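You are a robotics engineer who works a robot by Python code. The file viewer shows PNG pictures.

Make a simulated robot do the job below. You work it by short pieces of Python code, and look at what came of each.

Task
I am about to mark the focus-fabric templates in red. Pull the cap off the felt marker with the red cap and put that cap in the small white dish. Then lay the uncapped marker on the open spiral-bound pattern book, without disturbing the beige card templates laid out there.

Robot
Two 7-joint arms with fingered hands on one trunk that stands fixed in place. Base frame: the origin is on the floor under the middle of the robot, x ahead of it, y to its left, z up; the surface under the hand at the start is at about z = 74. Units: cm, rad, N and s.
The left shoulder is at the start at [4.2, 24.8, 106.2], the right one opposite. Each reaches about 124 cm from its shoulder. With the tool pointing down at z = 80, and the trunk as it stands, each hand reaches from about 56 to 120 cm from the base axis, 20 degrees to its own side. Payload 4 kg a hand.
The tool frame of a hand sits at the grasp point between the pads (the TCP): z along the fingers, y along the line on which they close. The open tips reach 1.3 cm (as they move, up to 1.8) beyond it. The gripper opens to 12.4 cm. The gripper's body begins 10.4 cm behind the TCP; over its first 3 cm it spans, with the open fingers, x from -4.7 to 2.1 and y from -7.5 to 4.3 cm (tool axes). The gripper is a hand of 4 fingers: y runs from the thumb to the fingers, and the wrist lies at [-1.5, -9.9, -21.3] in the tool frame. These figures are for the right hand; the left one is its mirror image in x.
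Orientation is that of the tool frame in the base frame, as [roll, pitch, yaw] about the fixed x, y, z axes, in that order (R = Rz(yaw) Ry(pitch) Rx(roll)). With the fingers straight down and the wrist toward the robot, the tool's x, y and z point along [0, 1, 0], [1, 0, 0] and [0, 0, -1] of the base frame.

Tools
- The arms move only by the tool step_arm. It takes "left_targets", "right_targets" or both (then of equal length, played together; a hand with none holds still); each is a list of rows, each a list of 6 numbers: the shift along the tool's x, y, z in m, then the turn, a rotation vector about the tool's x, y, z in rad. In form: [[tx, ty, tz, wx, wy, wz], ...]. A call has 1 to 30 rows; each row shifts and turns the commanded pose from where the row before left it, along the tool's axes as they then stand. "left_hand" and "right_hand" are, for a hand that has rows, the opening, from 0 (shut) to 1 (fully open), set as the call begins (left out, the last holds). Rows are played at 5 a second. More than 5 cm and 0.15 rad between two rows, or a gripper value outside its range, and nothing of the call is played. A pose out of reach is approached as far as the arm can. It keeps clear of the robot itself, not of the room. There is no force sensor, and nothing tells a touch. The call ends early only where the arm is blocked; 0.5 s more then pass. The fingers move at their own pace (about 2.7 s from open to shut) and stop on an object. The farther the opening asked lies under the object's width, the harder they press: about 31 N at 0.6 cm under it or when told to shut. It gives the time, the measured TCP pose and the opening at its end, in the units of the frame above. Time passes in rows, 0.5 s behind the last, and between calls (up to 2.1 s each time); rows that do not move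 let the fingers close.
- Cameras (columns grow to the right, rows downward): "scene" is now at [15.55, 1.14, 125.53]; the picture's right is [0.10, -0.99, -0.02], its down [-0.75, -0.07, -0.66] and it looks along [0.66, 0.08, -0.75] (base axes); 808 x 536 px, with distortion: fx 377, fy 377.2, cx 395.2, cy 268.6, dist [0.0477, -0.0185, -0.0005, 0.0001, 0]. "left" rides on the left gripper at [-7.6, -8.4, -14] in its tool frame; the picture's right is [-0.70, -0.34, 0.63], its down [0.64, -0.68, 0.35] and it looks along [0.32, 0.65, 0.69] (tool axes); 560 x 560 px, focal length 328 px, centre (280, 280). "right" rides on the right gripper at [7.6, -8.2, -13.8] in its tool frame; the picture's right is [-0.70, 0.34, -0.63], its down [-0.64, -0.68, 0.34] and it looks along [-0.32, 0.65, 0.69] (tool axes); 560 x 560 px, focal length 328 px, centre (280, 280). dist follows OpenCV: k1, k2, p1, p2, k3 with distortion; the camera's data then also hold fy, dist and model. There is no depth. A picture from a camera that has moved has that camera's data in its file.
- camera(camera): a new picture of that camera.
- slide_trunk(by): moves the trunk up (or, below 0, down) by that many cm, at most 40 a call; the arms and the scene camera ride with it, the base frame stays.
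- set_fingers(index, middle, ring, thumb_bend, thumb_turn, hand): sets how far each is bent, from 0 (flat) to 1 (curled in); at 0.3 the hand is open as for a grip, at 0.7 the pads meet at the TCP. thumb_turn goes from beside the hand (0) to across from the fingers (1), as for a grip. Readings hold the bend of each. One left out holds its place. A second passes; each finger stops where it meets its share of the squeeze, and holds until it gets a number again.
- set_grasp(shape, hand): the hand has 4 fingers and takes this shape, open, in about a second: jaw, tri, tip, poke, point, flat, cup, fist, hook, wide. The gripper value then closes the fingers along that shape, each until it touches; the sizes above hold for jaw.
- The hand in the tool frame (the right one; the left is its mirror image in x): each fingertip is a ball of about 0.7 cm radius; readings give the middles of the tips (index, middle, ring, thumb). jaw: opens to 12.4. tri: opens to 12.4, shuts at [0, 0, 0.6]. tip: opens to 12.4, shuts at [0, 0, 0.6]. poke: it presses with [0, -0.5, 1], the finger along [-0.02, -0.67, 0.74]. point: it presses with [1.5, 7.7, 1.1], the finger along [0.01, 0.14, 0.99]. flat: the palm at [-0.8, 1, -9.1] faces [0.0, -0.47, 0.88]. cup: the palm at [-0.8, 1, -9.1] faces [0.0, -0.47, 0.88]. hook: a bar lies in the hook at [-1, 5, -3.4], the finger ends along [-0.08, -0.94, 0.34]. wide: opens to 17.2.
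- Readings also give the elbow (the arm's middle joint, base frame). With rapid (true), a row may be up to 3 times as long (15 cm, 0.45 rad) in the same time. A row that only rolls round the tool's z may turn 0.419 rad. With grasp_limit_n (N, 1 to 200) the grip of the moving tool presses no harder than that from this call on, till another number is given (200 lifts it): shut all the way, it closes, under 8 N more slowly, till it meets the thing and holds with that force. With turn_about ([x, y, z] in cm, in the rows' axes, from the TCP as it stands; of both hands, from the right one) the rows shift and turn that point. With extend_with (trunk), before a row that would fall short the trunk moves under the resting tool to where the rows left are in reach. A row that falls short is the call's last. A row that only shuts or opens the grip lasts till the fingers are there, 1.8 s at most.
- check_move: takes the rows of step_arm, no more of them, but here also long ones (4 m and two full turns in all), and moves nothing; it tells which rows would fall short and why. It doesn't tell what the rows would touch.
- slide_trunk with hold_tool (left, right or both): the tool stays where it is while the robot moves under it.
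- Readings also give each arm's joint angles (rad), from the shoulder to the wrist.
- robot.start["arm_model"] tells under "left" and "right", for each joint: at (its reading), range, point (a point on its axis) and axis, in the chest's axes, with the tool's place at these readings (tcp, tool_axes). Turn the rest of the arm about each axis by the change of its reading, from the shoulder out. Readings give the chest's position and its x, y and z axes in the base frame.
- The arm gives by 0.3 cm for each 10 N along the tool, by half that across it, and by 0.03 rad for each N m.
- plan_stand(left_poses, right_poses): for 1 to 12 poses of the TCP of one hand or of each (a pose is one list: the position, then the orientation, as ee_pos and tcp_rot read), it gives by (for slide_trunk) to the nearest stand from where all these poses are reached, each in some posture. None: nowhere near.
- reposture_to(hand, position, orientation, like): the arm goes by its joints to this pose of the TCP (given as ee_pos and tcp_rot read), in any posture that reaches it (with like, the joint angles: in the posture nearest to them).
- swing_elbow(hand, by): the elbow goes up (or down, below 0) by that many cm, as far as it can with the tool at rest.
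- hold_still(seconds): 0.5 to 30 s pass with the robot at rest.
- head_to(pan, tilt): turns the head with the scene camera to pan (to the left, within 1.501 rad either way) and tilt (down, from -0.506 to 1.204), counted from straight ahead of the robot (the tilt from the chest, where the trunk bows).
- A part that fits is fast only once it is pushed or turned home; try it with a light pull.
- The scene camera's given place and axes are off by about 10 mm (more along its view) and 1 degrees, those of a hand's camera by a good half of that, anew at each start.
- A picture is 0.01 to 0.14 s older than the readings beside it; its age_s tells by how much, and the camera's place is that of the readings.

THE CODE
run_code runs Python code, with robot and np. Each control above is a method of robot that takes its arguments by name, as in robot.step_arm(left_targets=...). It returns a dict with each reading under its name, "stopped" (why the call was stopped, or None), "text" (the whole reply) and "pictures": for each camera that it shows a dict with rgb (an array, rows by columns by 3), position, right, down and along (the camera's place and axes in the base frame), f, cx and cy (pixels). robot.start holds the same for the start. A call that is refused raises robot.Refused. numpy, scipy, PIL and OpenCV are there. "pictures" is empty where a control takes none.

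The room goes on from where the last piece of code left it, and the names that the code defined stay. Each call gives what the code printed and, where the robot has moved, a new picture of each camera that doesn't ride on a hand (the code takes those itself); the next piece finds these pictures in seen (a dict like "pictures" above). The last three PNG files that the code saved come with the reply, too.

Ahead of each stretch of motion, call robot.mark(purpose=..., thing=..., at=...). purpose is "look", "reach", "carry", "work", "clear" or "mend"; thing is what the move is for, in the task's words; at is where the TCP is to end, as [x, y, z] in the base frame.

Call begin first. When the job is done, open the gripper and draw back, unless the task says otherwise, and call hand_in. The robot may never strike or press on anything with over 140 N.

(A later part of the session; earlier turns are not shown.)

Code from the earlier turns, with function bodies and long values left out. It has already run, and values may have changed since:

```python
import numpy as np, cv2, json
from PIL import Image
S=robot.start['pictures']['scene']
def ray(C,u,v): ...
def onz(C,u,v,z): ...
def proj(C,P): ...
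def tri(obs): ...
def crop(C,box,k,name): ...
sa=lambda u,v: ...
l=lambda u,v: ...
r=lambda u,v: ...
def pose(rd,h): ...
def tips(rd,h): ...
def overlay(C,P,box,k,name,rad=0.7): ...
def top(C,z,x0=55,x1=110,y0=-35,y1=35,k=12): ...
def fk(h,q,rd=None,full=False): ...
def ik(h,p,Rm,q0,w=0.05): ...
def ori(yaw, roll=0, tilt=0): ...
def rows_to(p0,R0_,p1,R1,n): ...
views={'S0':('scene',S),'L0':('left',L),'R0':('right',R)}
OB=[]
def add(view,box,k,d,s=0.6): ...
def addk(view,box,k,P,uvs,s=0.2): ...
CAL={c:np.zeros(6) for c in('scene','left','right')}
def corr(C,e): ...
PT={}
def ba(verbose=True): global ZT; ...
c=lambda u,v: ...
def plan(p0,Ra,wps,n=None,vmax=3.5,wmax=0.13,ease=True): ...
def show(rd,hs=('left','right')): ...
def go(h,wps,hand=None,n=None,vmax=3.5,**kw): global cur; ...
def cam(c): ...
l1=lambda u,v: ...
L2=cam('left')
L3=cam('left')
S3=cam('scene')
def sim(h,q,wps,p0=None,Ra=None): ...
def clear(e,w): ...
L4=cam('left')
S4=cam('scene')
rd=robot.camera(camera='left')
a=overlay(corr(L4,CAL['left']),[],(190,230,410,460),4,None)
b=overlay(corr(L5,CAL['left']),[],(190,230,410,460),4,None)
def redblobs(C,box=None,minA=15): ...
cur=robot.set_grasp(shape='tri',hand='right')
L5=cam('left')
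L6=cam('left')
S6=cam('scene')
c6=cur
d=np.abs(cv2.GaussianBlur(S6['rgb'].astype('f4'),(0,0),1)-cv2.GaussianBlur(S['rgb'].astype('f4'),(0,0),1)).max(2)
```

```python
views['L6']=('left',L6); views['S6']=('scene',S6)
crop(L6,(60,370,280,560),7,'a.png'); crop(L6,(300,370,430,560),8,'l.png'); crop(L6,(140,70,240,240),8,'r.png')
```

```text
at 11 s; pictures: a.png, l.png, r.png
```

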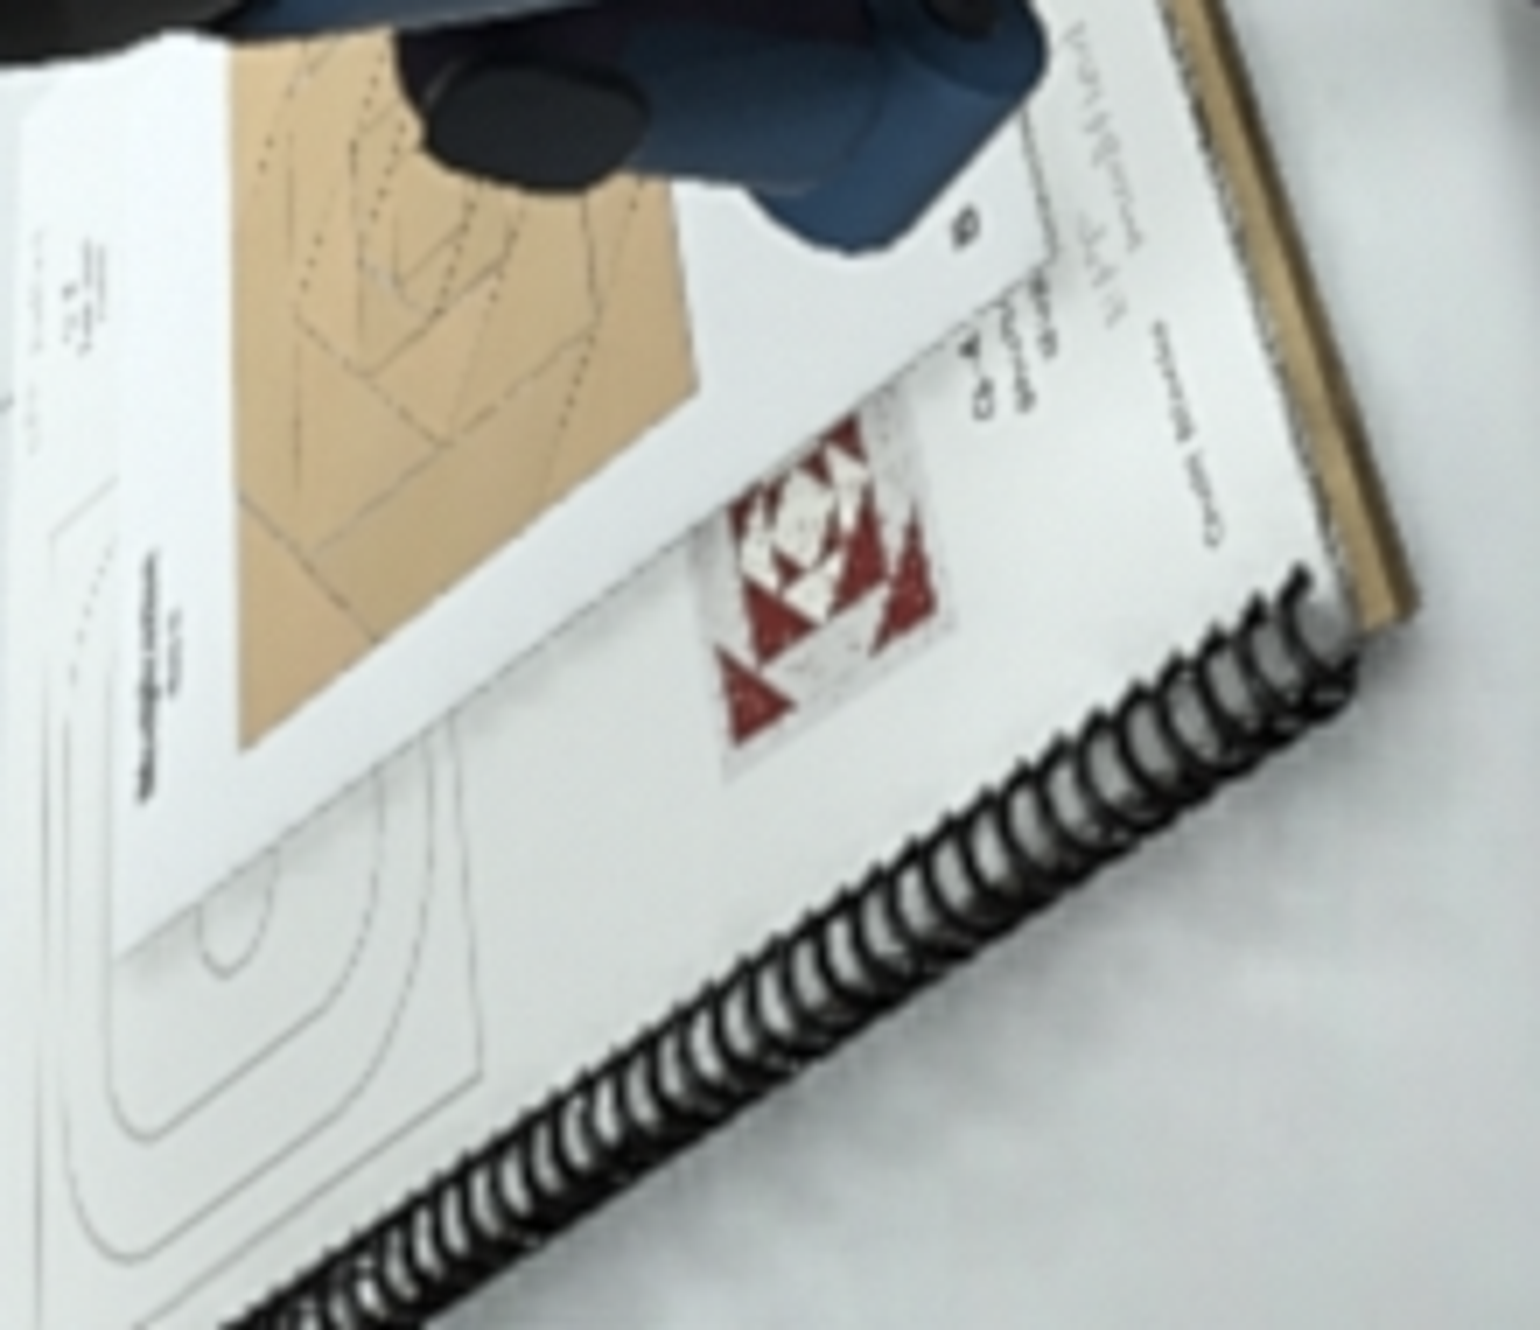

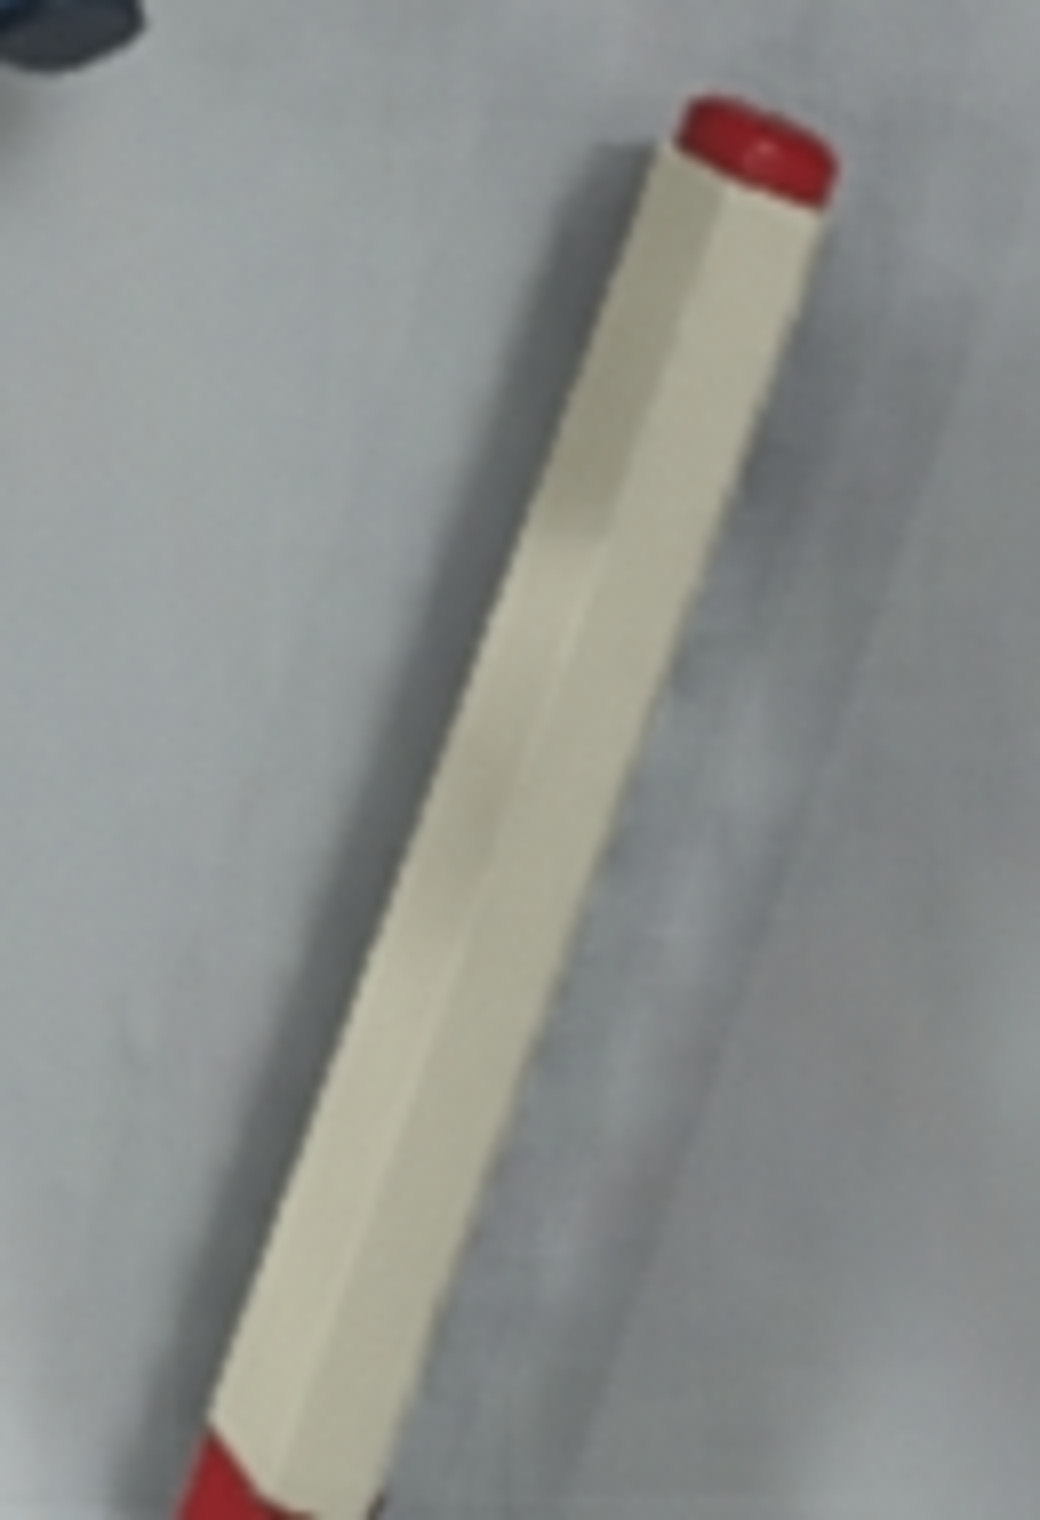

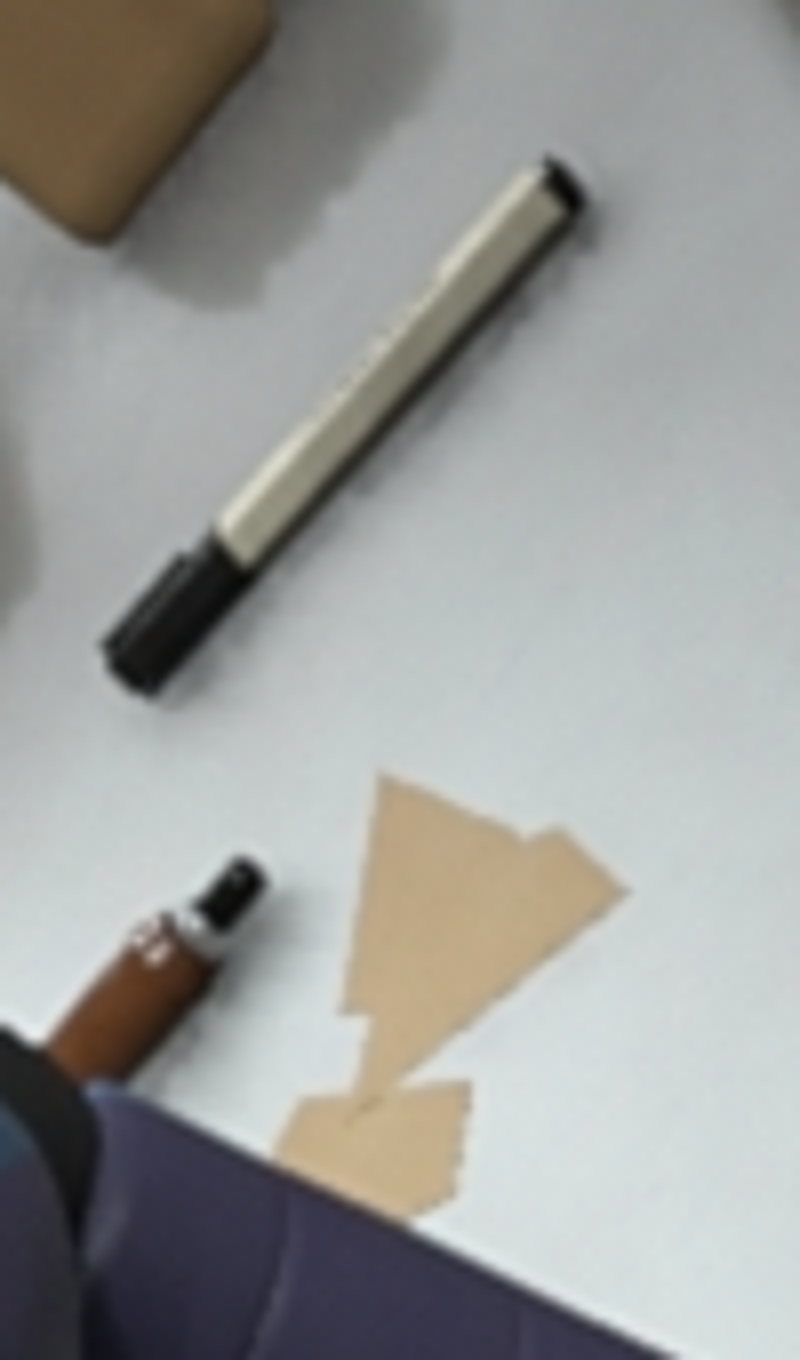

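```python
add('L6',(60,370),7,{'b_fl':(241,754),'b_nl':(699,393),'p_redfl':(732,750),'p_rednl':(939,608),'b_5':(965,227),'p_nl':(484,1074),'b_i4':(302,560),'b_i1':(594,330),'t_bk':(1420,605)},0.5)
add('L6',(140,70),8,{'t_f':(379,768),'t_e':(633,891),'t_g':(340,1014),'t_c':(473,1080),'t_b':(455,1196),'x_blk':(568,184)},0.6)
add('L2',(60,380),8,{'b_nl':(440,340),'p_redfl':(456,788),'p_rednl':(696,608),'p_nl':(160,1196),'b_i1':(333,258),'t_bk':(1268,603)},0.5)
add('L6',(300,370),8,{'y_end':(762,138)},0.8)
add('S6',(260,190),14,{'y_end':(675,970),'b_5':(1428,256)},0.5)
V=ba()
print(PT['y_end'],PT['x_end'],PT['x_side0'],PT['x_txt'])
l6=lambda u,v:(V['L6'],300+u/8-.5,370+v/8-.5); s6=lambda u,v:(V['S6'],260+u/14-.5,190+v/14-.5)
print('junction',tri([l6(297,1465),s6(420,568)]))
for z in(74.5,74.75):
    print(z,onz(*l6(745,175),z),onz(*l6(297,1465),z),'S',onz(*s6(675,970),z),onz(*s6(420,568),z),onz(*s6(333,428),z))
    a,b=onz(*l6(663,138),z),onz(*l6(826,216),z);print(np.linalg.norm(a-b))
p,Rm=pose(c6,'left')
l6b=lambda u,v:(V['L6'],u/3-.5,v/3-.5)
for n,a,b in[('thumb MCP',(707,930),(775,325)),('thumb IP',(856,982),(885,558)),('index DIP',(878,898),(1022,655)),('index PIP',(753,773),(1115,498)),('thumb nail',(925,1118),(818,640))]:
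    P,e=tri([l6b(*a),s6(*b)]); print(n,Rm.T@(P-p),e)
```

```text
z table,templ,page [74.14 75.02 74.86] [0.15 0.15 0.15] rms 0.4181814210497301
scene [0.97 0.81 0.08] [-0.14 -0.53 -0.08] sd [0.28 0.21 0.17]
left [-0.09 -0.08  0.49] [-0.49  0.16 -0.04] sd [0.08 0.08 0.09]
right [ 0.05 -0.35 -1.53] [ 0.   -0.49 -0.1 ] sd [0.14 0.13 0.18]
big [('R0', 'b_i1', array([ 0.28, -2.28]))]
known [-0.18  0.21 -0.05 -0.05 -0.54  0.25 -1.49 -0.69 -0.31 -0.04 -0.39  0.33
 -0.52 -0.2   0.77 -0.72 -0.59 -0.02 -0.27  0.16 -0.97 -0.33 -1.13 -0.21
 -0.08  0.74 -0.07  0.78  0.53 -0.19 -0.12  0.05  0.21 -0.27 -0.29 -1.01
  0.08  0.15  0.11  0.31]
[58.44 21.39 76.08] [57.16 18.58 74.75] [57.41 19.13 74.66] [59.86 18.75 75.33]
junction (array([65.47, 26.83, 75.98]), [0.01, 0.01])
74.5 [59.13 21.21 74.5 ] [66.44 26.96 74.5 ] S [59.82 22.09 74.5 ] [66.99 27.64 74.5 ] [69.75 29.74 74.5 ]
1.2520382443692324
74.75 [59.06 21.26 74.75] [66.27 26.94 74.75] S [59.6  21.98 74.75] [66.74 27.5  74.75] [69.47 29.59 74.75]
1.2361934872818976
thumb MCP [-1.65 -0.46 -5.98] [0.01, 0.01]
thumb IP [-1.18  0.28 -2.07] [0.03, 0.03]
index DIP [-1.79  1.93 -1.21] [0.03, 0.03]
index PIP [-2.05  3.29 -4.04] [0.01, 0.01]
thumb nail [-0.01 -1.02  0.47] [0.06, 0.06]
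at 11 s; pictures: none, as the robot has not moved
```

```python
robot.mark(purpose='mend',thing='felt marker with the red cap',at=list(cur['left_ee_pos']))
cur=robot.hold_still(seconds=1.0); show(cur,('left',))
L7=cam('left'); S7=cam('scene'); c7=cur
crop(L7,(0,0,560,560),2,'l.png'); crop(S7,(100,130,400,300),5,'r.png')
```

```text
t 12.1 stopped None
left [61.05, 18.47, 80.02] [-3.083, 0.004, 0.058] gap 0.0 tips [[-0.98, 0.5, 0.57], [0.91, -0.1, 0.17], [2.23, -1.09, -6.92], [-0.12, 0.15, 0.51]] bend [0.7, 0.72, 0.96, 0.71, 1.0] q [0.883, 0.723, -0.562, 2.066, 1.468, -1.627, -0.506] elbow [33.22, 57.68, 78.07]
at 12 s; pictures: scene, l.png, r.png
```

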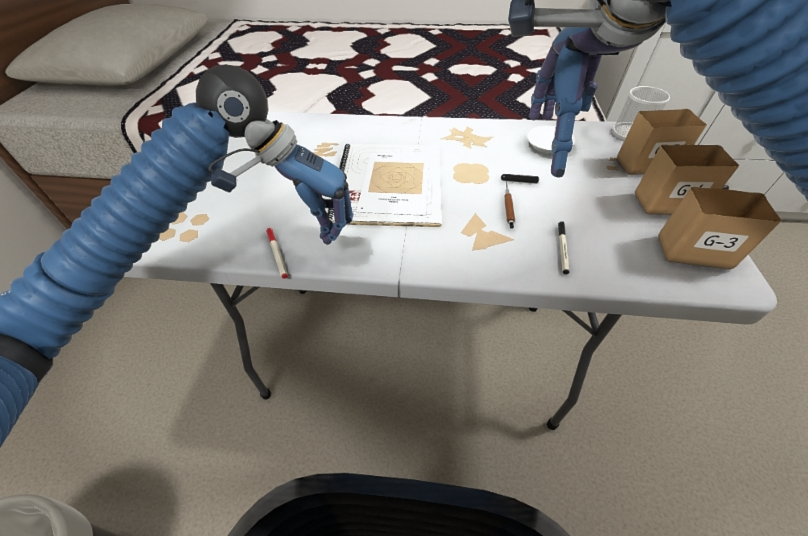

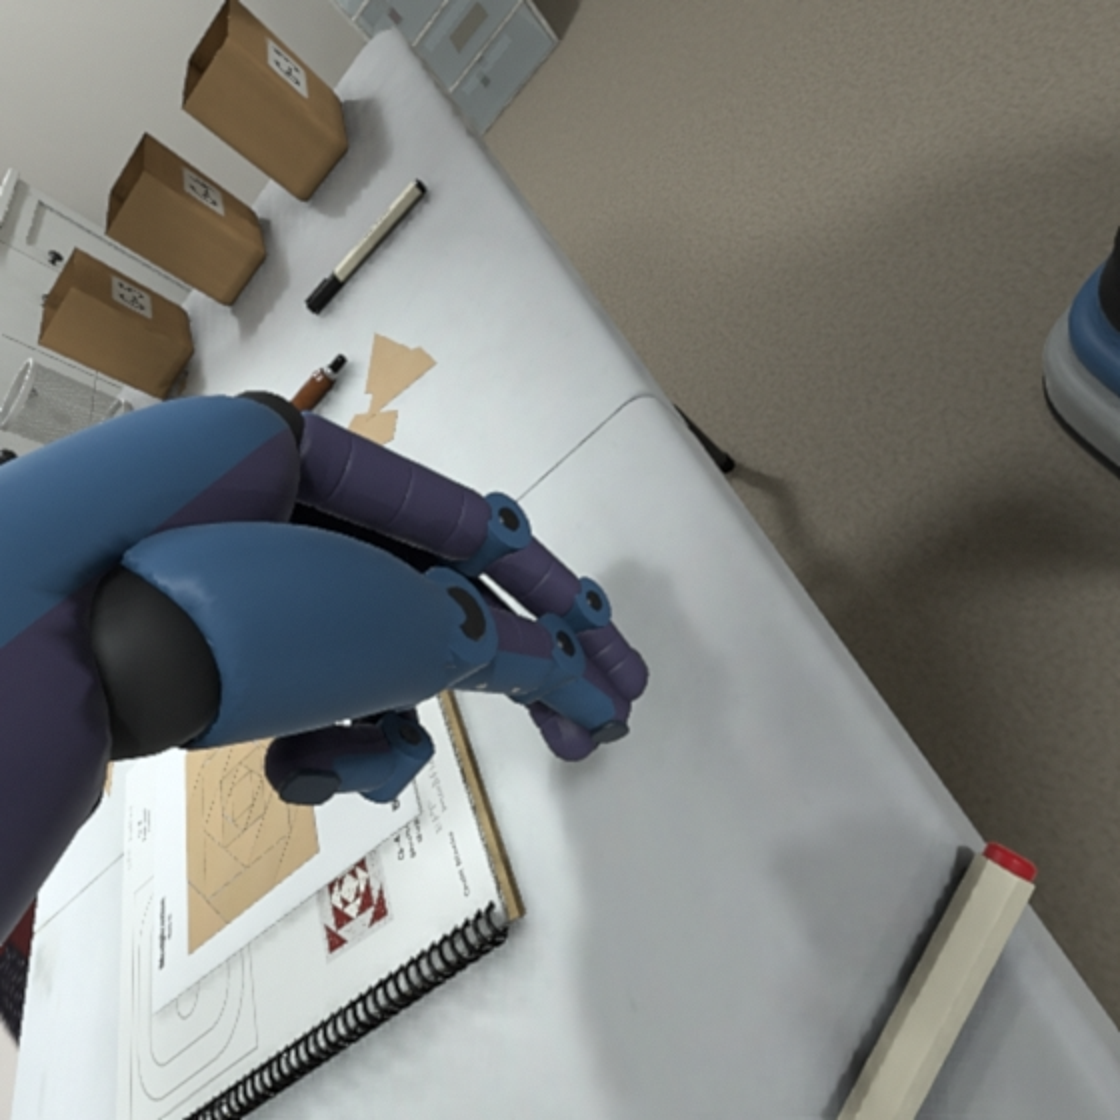

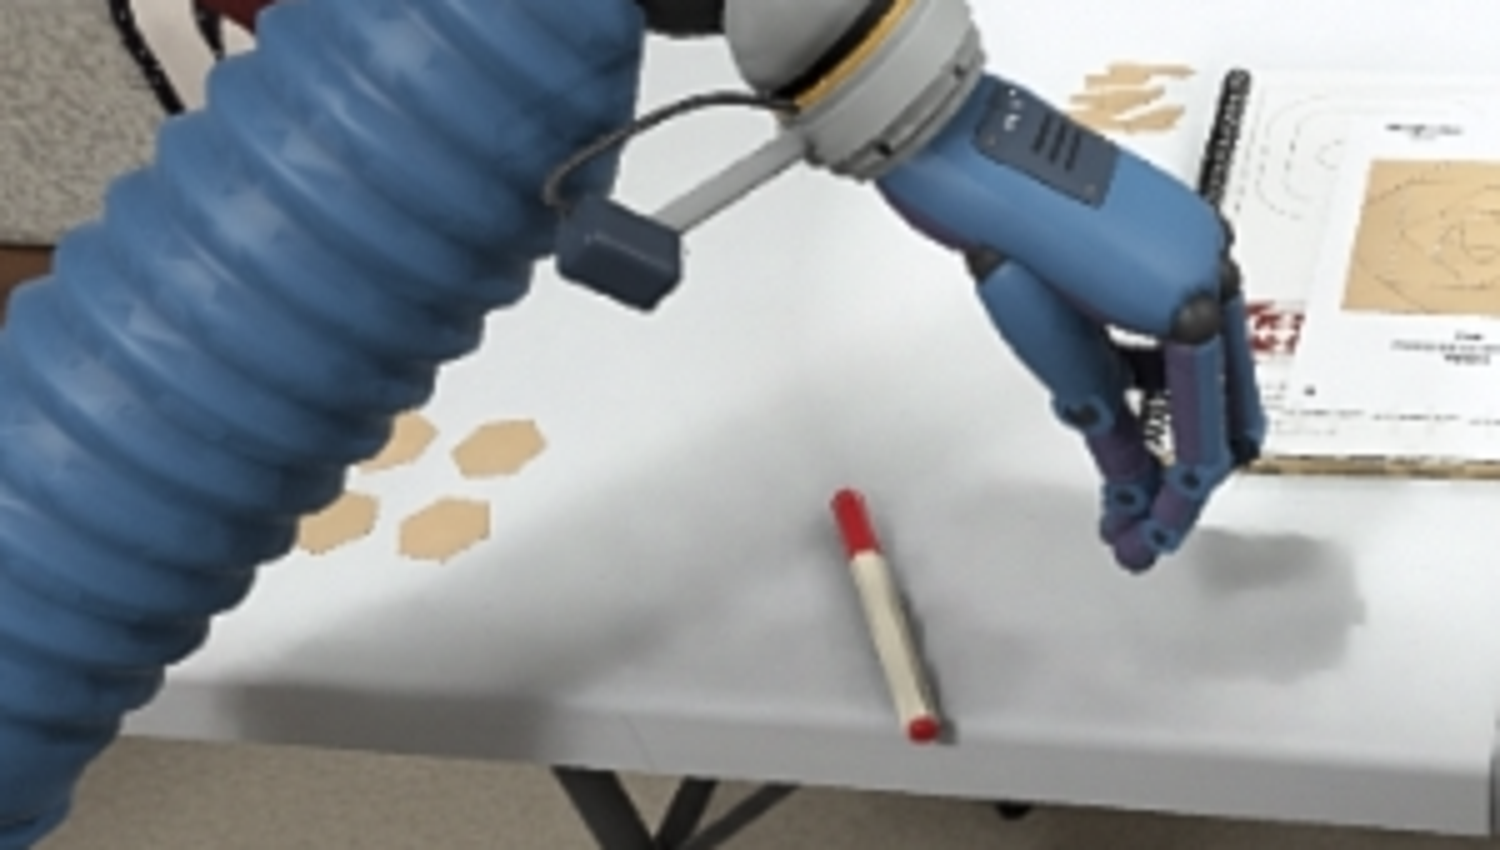

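```python
L7b=cam('left'); S7b=cam('scene')
print(redblobs(L7,(450,400,560,500),50),redblobs(L7b,(450,400,560,500),50),redblobs(S7,(250,210,300,290),5),redblobs(S7b,(250,210,300,290),5))
crop(L7b,(400,400,560,560),8,'l.png'); crop(S7b,(240,215,320,295),16,'r.png')
```

```text
[(np.int32(215), array([505.11, 430.22]))] [(np.int32(215), array([505.11, 430.22]))] [(np.int32(58), array([270.26, 234.19])), (np.int32(18), array([284.22, 275.5 ]))] [(np.int32(58), array([270.26, 234.19])), (np.int32(18), array([284.22, 275.5 ]))]
at 14 s; pictures: l.png, r.png
```

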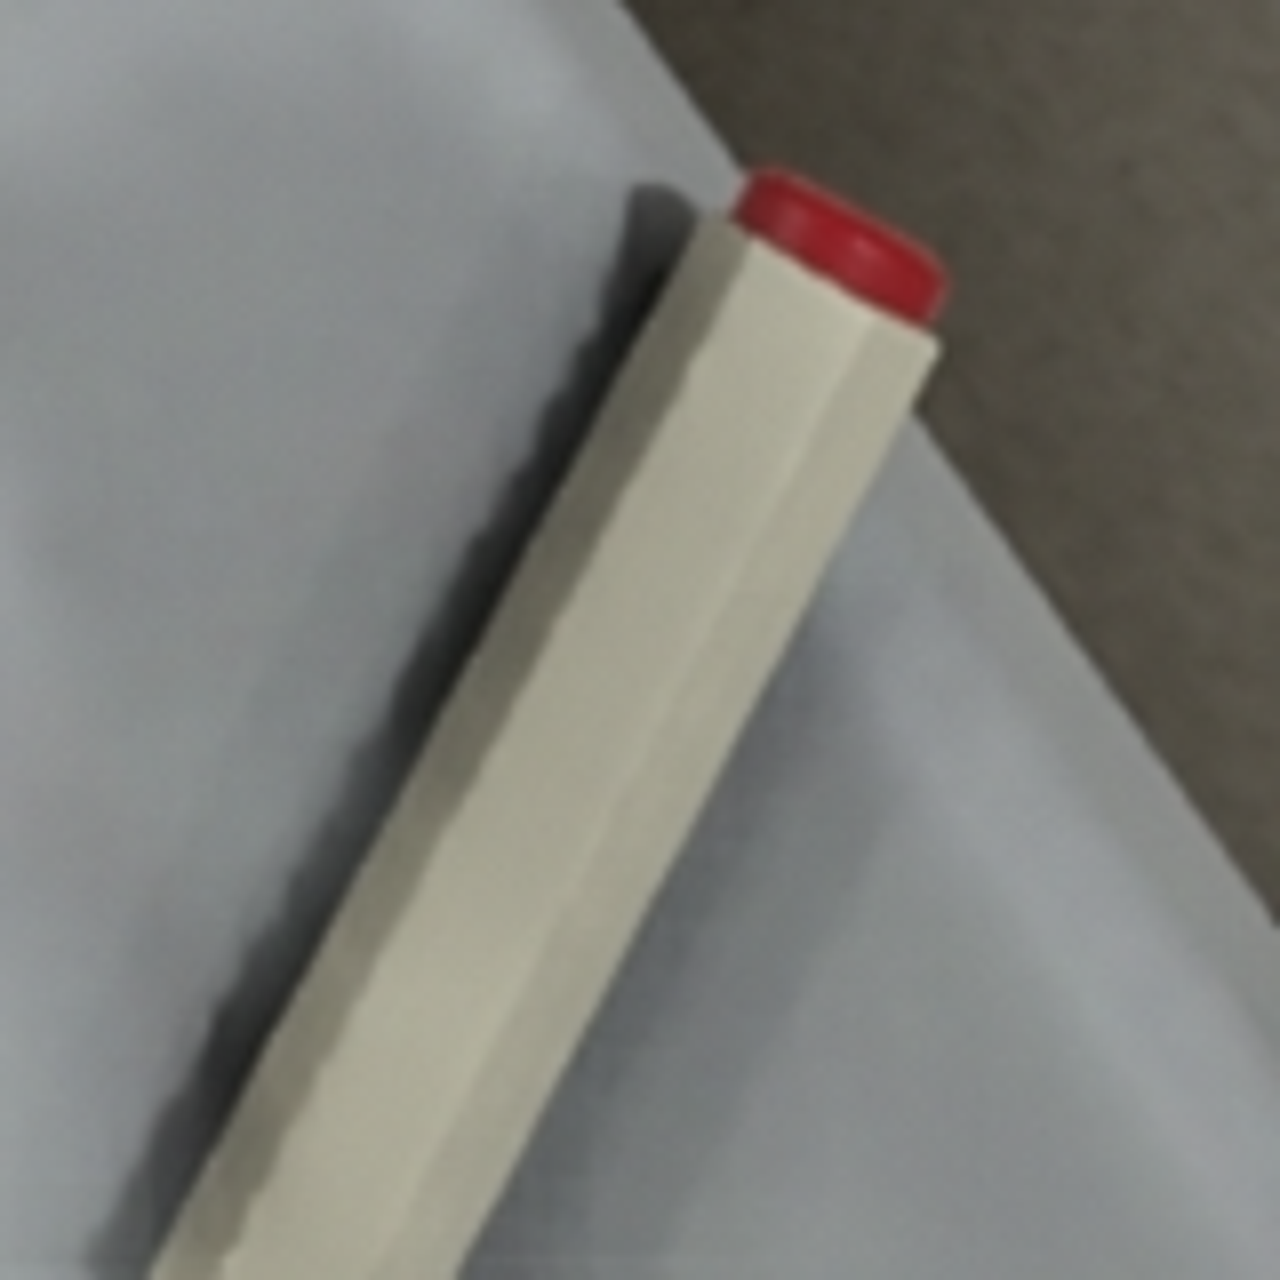

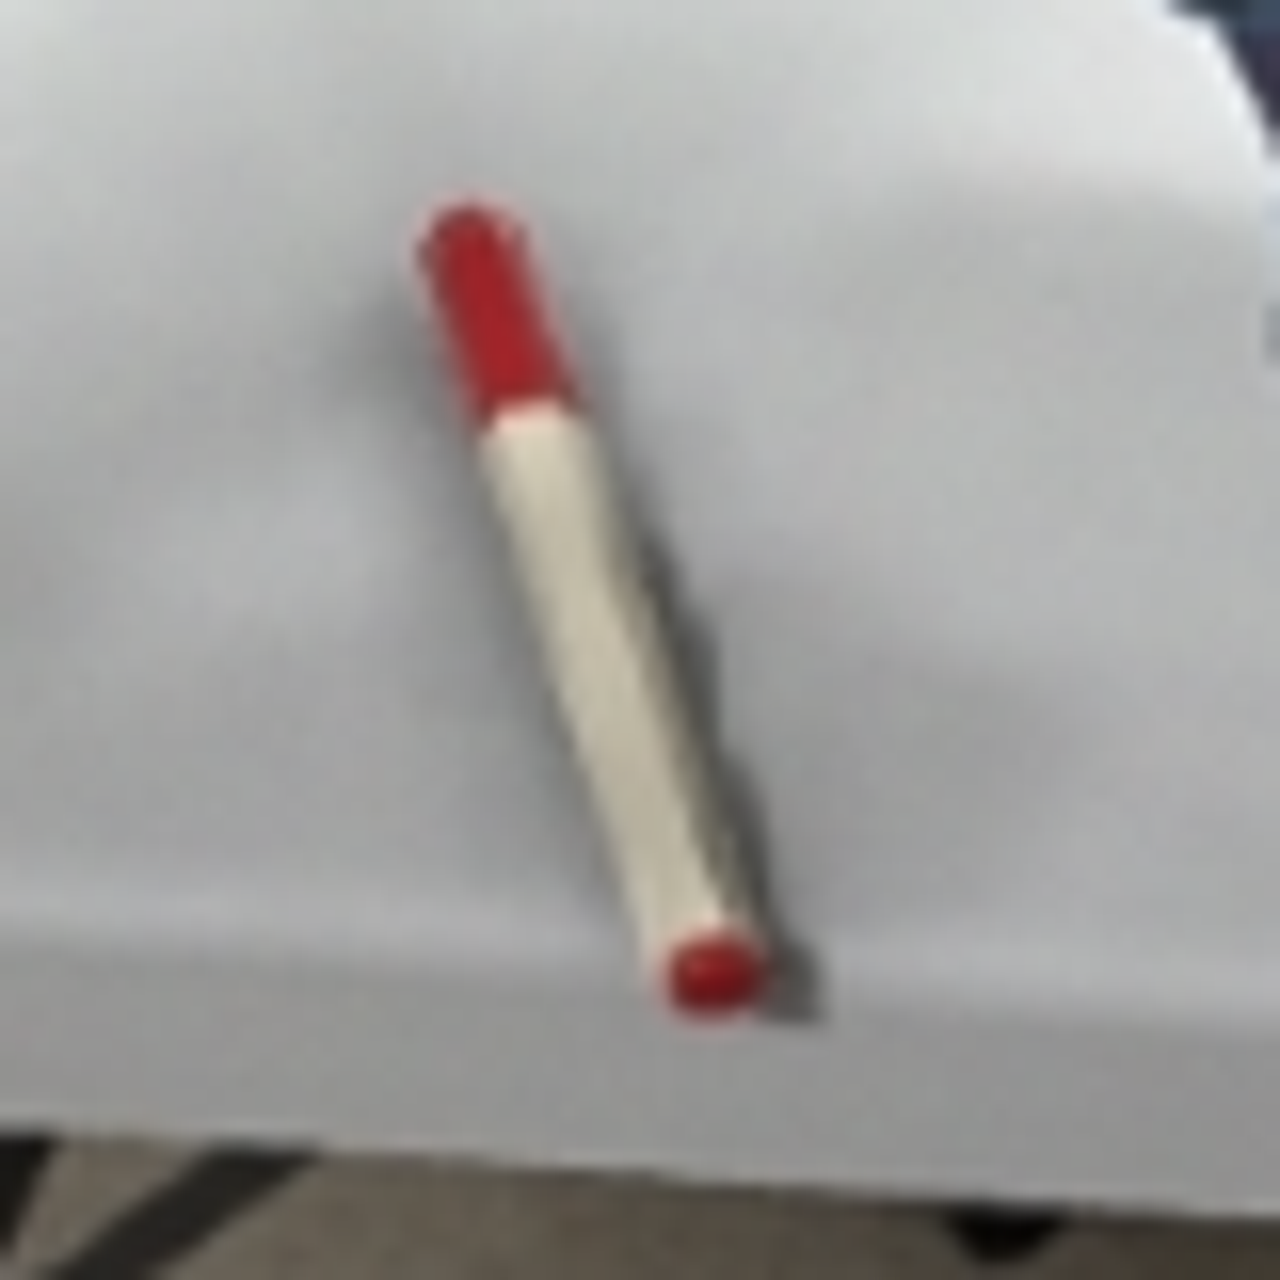

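```python
views['L7']=('left',L7b); views['S7']=('scene',S7b)
OB.extend([('L7',)+o[1:] for o in OB if o[0]=='L6' and o[1]!='y_end'])
add('L7',(400,400),8,{'z_end':(858,222)},0.8); add('S7',(240,215),16,{'z_end':(714,975)},0.5)
V=ba(); print(PT['z_end'])
l7=lambda u,v:(V['L7'],400+u/8-.5,400+v/8-.5); s7=lambda u,v:(V['S7'],240+u/16-.5,215+v/16-.5)
for z in(74.5,74.7):
    print(z,'L',onz(*l7(820,277),z),onz(*l7(303,1278),z),'S',onz(*s7(714,975),z),onz(*s7(532,432),z),onz(*s7(468,240),z))
    a,b=onz(*l7(700,212),z),onz(*l7(942,344),z);print(np.linalg.norm(a-b))
print(onz(*s7(200,935),74.1),onz(*s7(1100,1000),74.1))
```

```text
z table,templ,page [74.13 75.02 74.86] [0.15 0.15 0.15] rms 0.4077998166665976
scene [0.96 0.8  0.08] [-0.15 -0.52 -0.08] sd [0.28 0.2  0.17]
left [-0.08 -0.09  0.5 ] [-0.49  0.2  -0.04] sd [0.08 0.08 0.09]
right [ 0.05 -0.35 -1.53] [-0.   -0.48 -0.12] sd [0.14 0.13 0.18]
big [('R0', 'b_i1', array([ 0.24, -2.28]))]
known [-0.22  0.23 -0.1  -0.03 -0.59  0.28 -1.5  -0.62 -0.33 -0.02 -0.41  0.36
 -0.54 -0.18  0.75 -0.7  -0.61 -0.04 -0.3   0.14 -1.   -0.35 -1.15 -0.22
 -0.09  0.75 -0.08  0.8   0.53 -0.17 -0.1   0.08  0.22 -0.24 -0.27 -0.96
  0.06  0.14  0.09  0.31]
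[55.16 24.98 74.93]
74.5 L [55.56 25.14 74.5 ] [61.25 28.49 74.5 ] S [55.51 25.19 74.5 ] [63.56 29.9  74.5 ] [66.74 31.75 74.5 ]
1.250610463255948
74.7 L [55.53 25.14 74.7 ] [61.17 28.46 74.7 ] S [55.35 25.09 74.7 ] [63.37 29.78 74.7 ] [66.54 31.63 74.7 ]
1.23794213577487
[55.88 31.27 74.1 ] [55.87 21.04 74.1 ]
at 14 s; pictures: none, as the robot has not moved
```

```python
for X,Y,Z,yw,ro in[(70,9,84,84,26),(70,6,86,84,26),(70,9,84,75,22)]:
    Rr=ori(yw,ro,6); P=np.array([X,Y,Z])
    o=sim('right',cur['right_joint angles'],[(P-Rr[:,2]*8,Rr),(P,Rr),(P+[4,0,0],Rr),([101,-28,86],ori(0,0)),([103,-29,77],ori(0,0))])
    print(X,Y,Z,yw,ro)
    for q,e,w,err in o: print(q,e,w,round(err,2),clear(e,w))
o=sim('left',cur['left_joint angles'],[([58.6,27,75.2],ori(-59.7,-3.5)),([63,9.7,84],ori(-96,20)),([75,12,76],ori(0,0))])
for q,e,w,err in o: print(q,e,w,round(err,2),clear(e,w))
```

```text
70 9 84 84 26
[ 1.08  0.38 -0.66  1.77  1.59 -1.27 -0.44] [ 45.11 -42.2   78.78] [ 72.27 -12.98 105.74] 0.0 (np.float64(9.9), np.float64(13.7))
[ 1.    0.35 -0.71  1.75  1.52 -1.2  -0.49] [ 43.28 -40.42  75.27] [71.8  -9.42 98.59] 0.0 (np.float64(7.9), np.float64(16.0))
[ 1.04  0.32 -0.7   1.64  1.55 -1.22 -0.56] [ 44.79 -38.9   76.51] [75.8  -9.42 98.59] 0.0 (np.float64(7.5), np.float64(15.1))
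[ 1.34  0.47 -0.76  1.19  0.71 -1.38  0.42] [ 49.17 -46.32  90.66] [ 91.1  -29.49 107.33] 0.0 (np.float64(17.3), np.float64(10.9))
[ 1.27  0.45 -0.78  1.09  0.68 -1.24  0.39] [ 48.52 -45.19  87.57] [ 93.1  -30.49  98.33] 0.0 (np.float64(14.4), np.float64(6.3))
70 6 86 84 26
[ 1.08  0.41 -0.61  1.78  1.62 -1.31 -0.44] [ 44.88 -43.64  79.4 ] [ 72.27 -15.98 107.74] 0.0 (np.float64(10.5), np.float64(13.0))
[ 1.    0.38 -0.66  1.77  1.55 -1.24 -0.49] [ 43.02 -41.98  75.77] [ 71.8  -12.42 100.59] 0.0 (np.float64(8.7), np.float64(14.7))
[ 1.04  0.35 -0.66  1.66  1.57 -1.26 -0.56] [ 44.57 -40.46  77.  ] [ 75.8  -12.42 100.59] 0.0 (np.float64(8.2), np.float64(13.7))
[ 1.33  0.47 -0.75  1.19  0.7  -1.38  0.42] [ 49.18 -46.17  90.48] [ 91.1  -29.49 107.33] 0.0 (np.float64(17.1), np.float64(10.8))
[ 1.27  0.45 -0.77  1.09  0.67 -1.24  0.38] [ 48.52 -45.06  87.41] [ 93.1  -30.49  98.33] 0.0 (np.float64(14.3), np.float64(6.2))
70 9 84 75 22
[ 1.11  0.42 -0.71  1.84  1.43 -1.22 -0.22] [ 45.45 -43.65  80.3 ] [ 69.21 -11.55 107.19] 0.0 (np.float64(10.8), np.float64(14.2))
[ 1.03  0.39 -0.77  1.82  1.36 -1.15 -0.27] [ 43.66 -42.08  76.66] [69.17 -8.45 99.82] 0.0 (np.float64(9.1), np.float64(16.0))
[ 1.06  0.36 -0.76  1.71  1.39 -1.16 -0.34] [ 45.01 -40.64  77.71] [73.17 -8.45 99.82] 0.0 (np.float64(8.6), np.float64(14.9))
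[ 1.35  0.48 -0.78  1.19  0.72 -1.37  0.43] [ 49.15 -46.67  91.08] [ 91.1  -29.49 107.33] 0.0 (np.float64(17.7), np.float64(11.2))
[ 1.28  0.46 -0.8   1.09  0.7  -1.23  0.4 ] [ 48.54 -45.51  87.96] [ 93.1  -30.49  98.33] 0.0 (np.float64(14.8), np.float64(6.5))
[ 0.63  0.91 -0.42  2.17  1.28 -1.44 -0.22] [22.58 64.71 78.19] [55.55 35.17 97.08] 0.0 (np.float64(19.3), np.float64(77.6))
[ 0.84  0.56 -0.47  1.95  1.69 -1.49 -0.69] [35.26 51.19 73.68] [ 66.22  26.06 100.65] 0.0 (np.float64(12.2), np.float64(68.9))
[ 0.86  0.41 -0.62  1.94  0.37 -1.74  0.71] [38.03 43.54 71.21] [65.09 13.5  97.32] 0.0 (np.float64(9.3), np.float64(55.9))
at 14 s; pictures: none, as the robot has not moved
```

```python
def go2(lw,rw,n=None,lh=None,rh=None,check=False,vmax=3.5,**kw):
    global cur
    a=plan(*pose(cur,'left'),lw,vmax=vmax); b=plan(*pose(cur,'right'),rw,vmax=vmax); n=n or max(len(a),len(b))
    A=dict(left_targets=plan(*pose(cur,'left'),lw,n=n,vmax=vmax),right_targets=plan(*pose(cur,'right'),rw,n=n,vmax=vmax))
    if check: print(n,robot.check_move(**A)['text']); return
    if lh is not None:A['left_hand']=lh
    if rh is not None:A['right_hand']=rh
    cur=robot.step_arm(**A,**kw); show(cur); return cur
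Rg2=ori(-59.7,-3.5); Pg=np.array([58.58,26.97,75.8])
Rr=ori(80,24,6); Pcap=np.array([70,8.0,85]); Pw=Pcap-Rr[:,2]*7+np.array([2,-1.5,0]); print(Pw)
lw=[(Pg+[0.2,-0.8,3.0],Rg2),(Pg,Rg2)]; rw=[(Pw,Rr)]
go2(lw,rw,check=True)
robot.mark(purpose='mend',thing='felt marker with the red cap',at=[58.6,27.0,75.2])
go2(lw,rw,lh=0.22,rh=0.3)
L8=cam('left'); S8=cam('scene'); R8=cam('right'); c8=cur
print(tips(cur,'left'))
Image.fromarray(overlay(corr(L8,CAL['left']),tips(cur,'left'),(180,230,410,470),7,None,0.7)).save('l.png')
crop(S8,(235,200,335,295),12,'a.png'); crop(R8,(0,0,560,560),3,'r.png')
```

```text
[72.23  3.58 91.36]
15 every row is in reach
left fingertips at the last pose, as now bent (base frame): [[58.0, 26.0, 75.2], [59.3, 27.6, 75.5], [60.2, 28.6, 82.6], [58.6, 26.8, 75.3]]
right fingertips at the last pose, as now bent (base frame): [[72.3, 10.1, 94.1], [74.1, 9.8, 93.9], [74.5, -0.5, 97.1], [71.0, -2.6, 88.7]]
t 20.6 stopped None
left [58.64, 27.01, 75.77] [-3.078, 0.002, 0.534] gap 2.64 tips [[-0.87, 2.11, 0.36], [0.82, 2.13, 0.48], [2.31, -0.96, -6.73], [0.05, -2.03, 0.7]] bend [0.61, 0.61, 0.95, 0.62, 1.0] q [0.654, 0.916, -0.429, 2.187, 1.285, -1.442, -0.194] elbow [22.81, 65.19, 78.87]
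right [72.14, 3.58, 91.59] [2.721, -0.095, 3.01] gap 3.82 tips [[0.93, 2.58, 0.46], [-0.86, 2.63, 0.46], [-2.41, -1.12, -6.68], [0.0, -2.64, 0.68]] bend [0.58, 0.58, 0.95, 0.57, 1.0] q [1.164, 0.482, -0.763, 1.78, 1.621, -1.169, -0.38] elbow [45.68, -46.69, 83.18]
[[58.95 24.77 75.28]
 [60.41 25.62 75.15]
 [60.37 28.65 82.54]
 [57.63 28.82 75.2 ]]
at 21 s; pictures: scene, l.png, a.png, r.png
```

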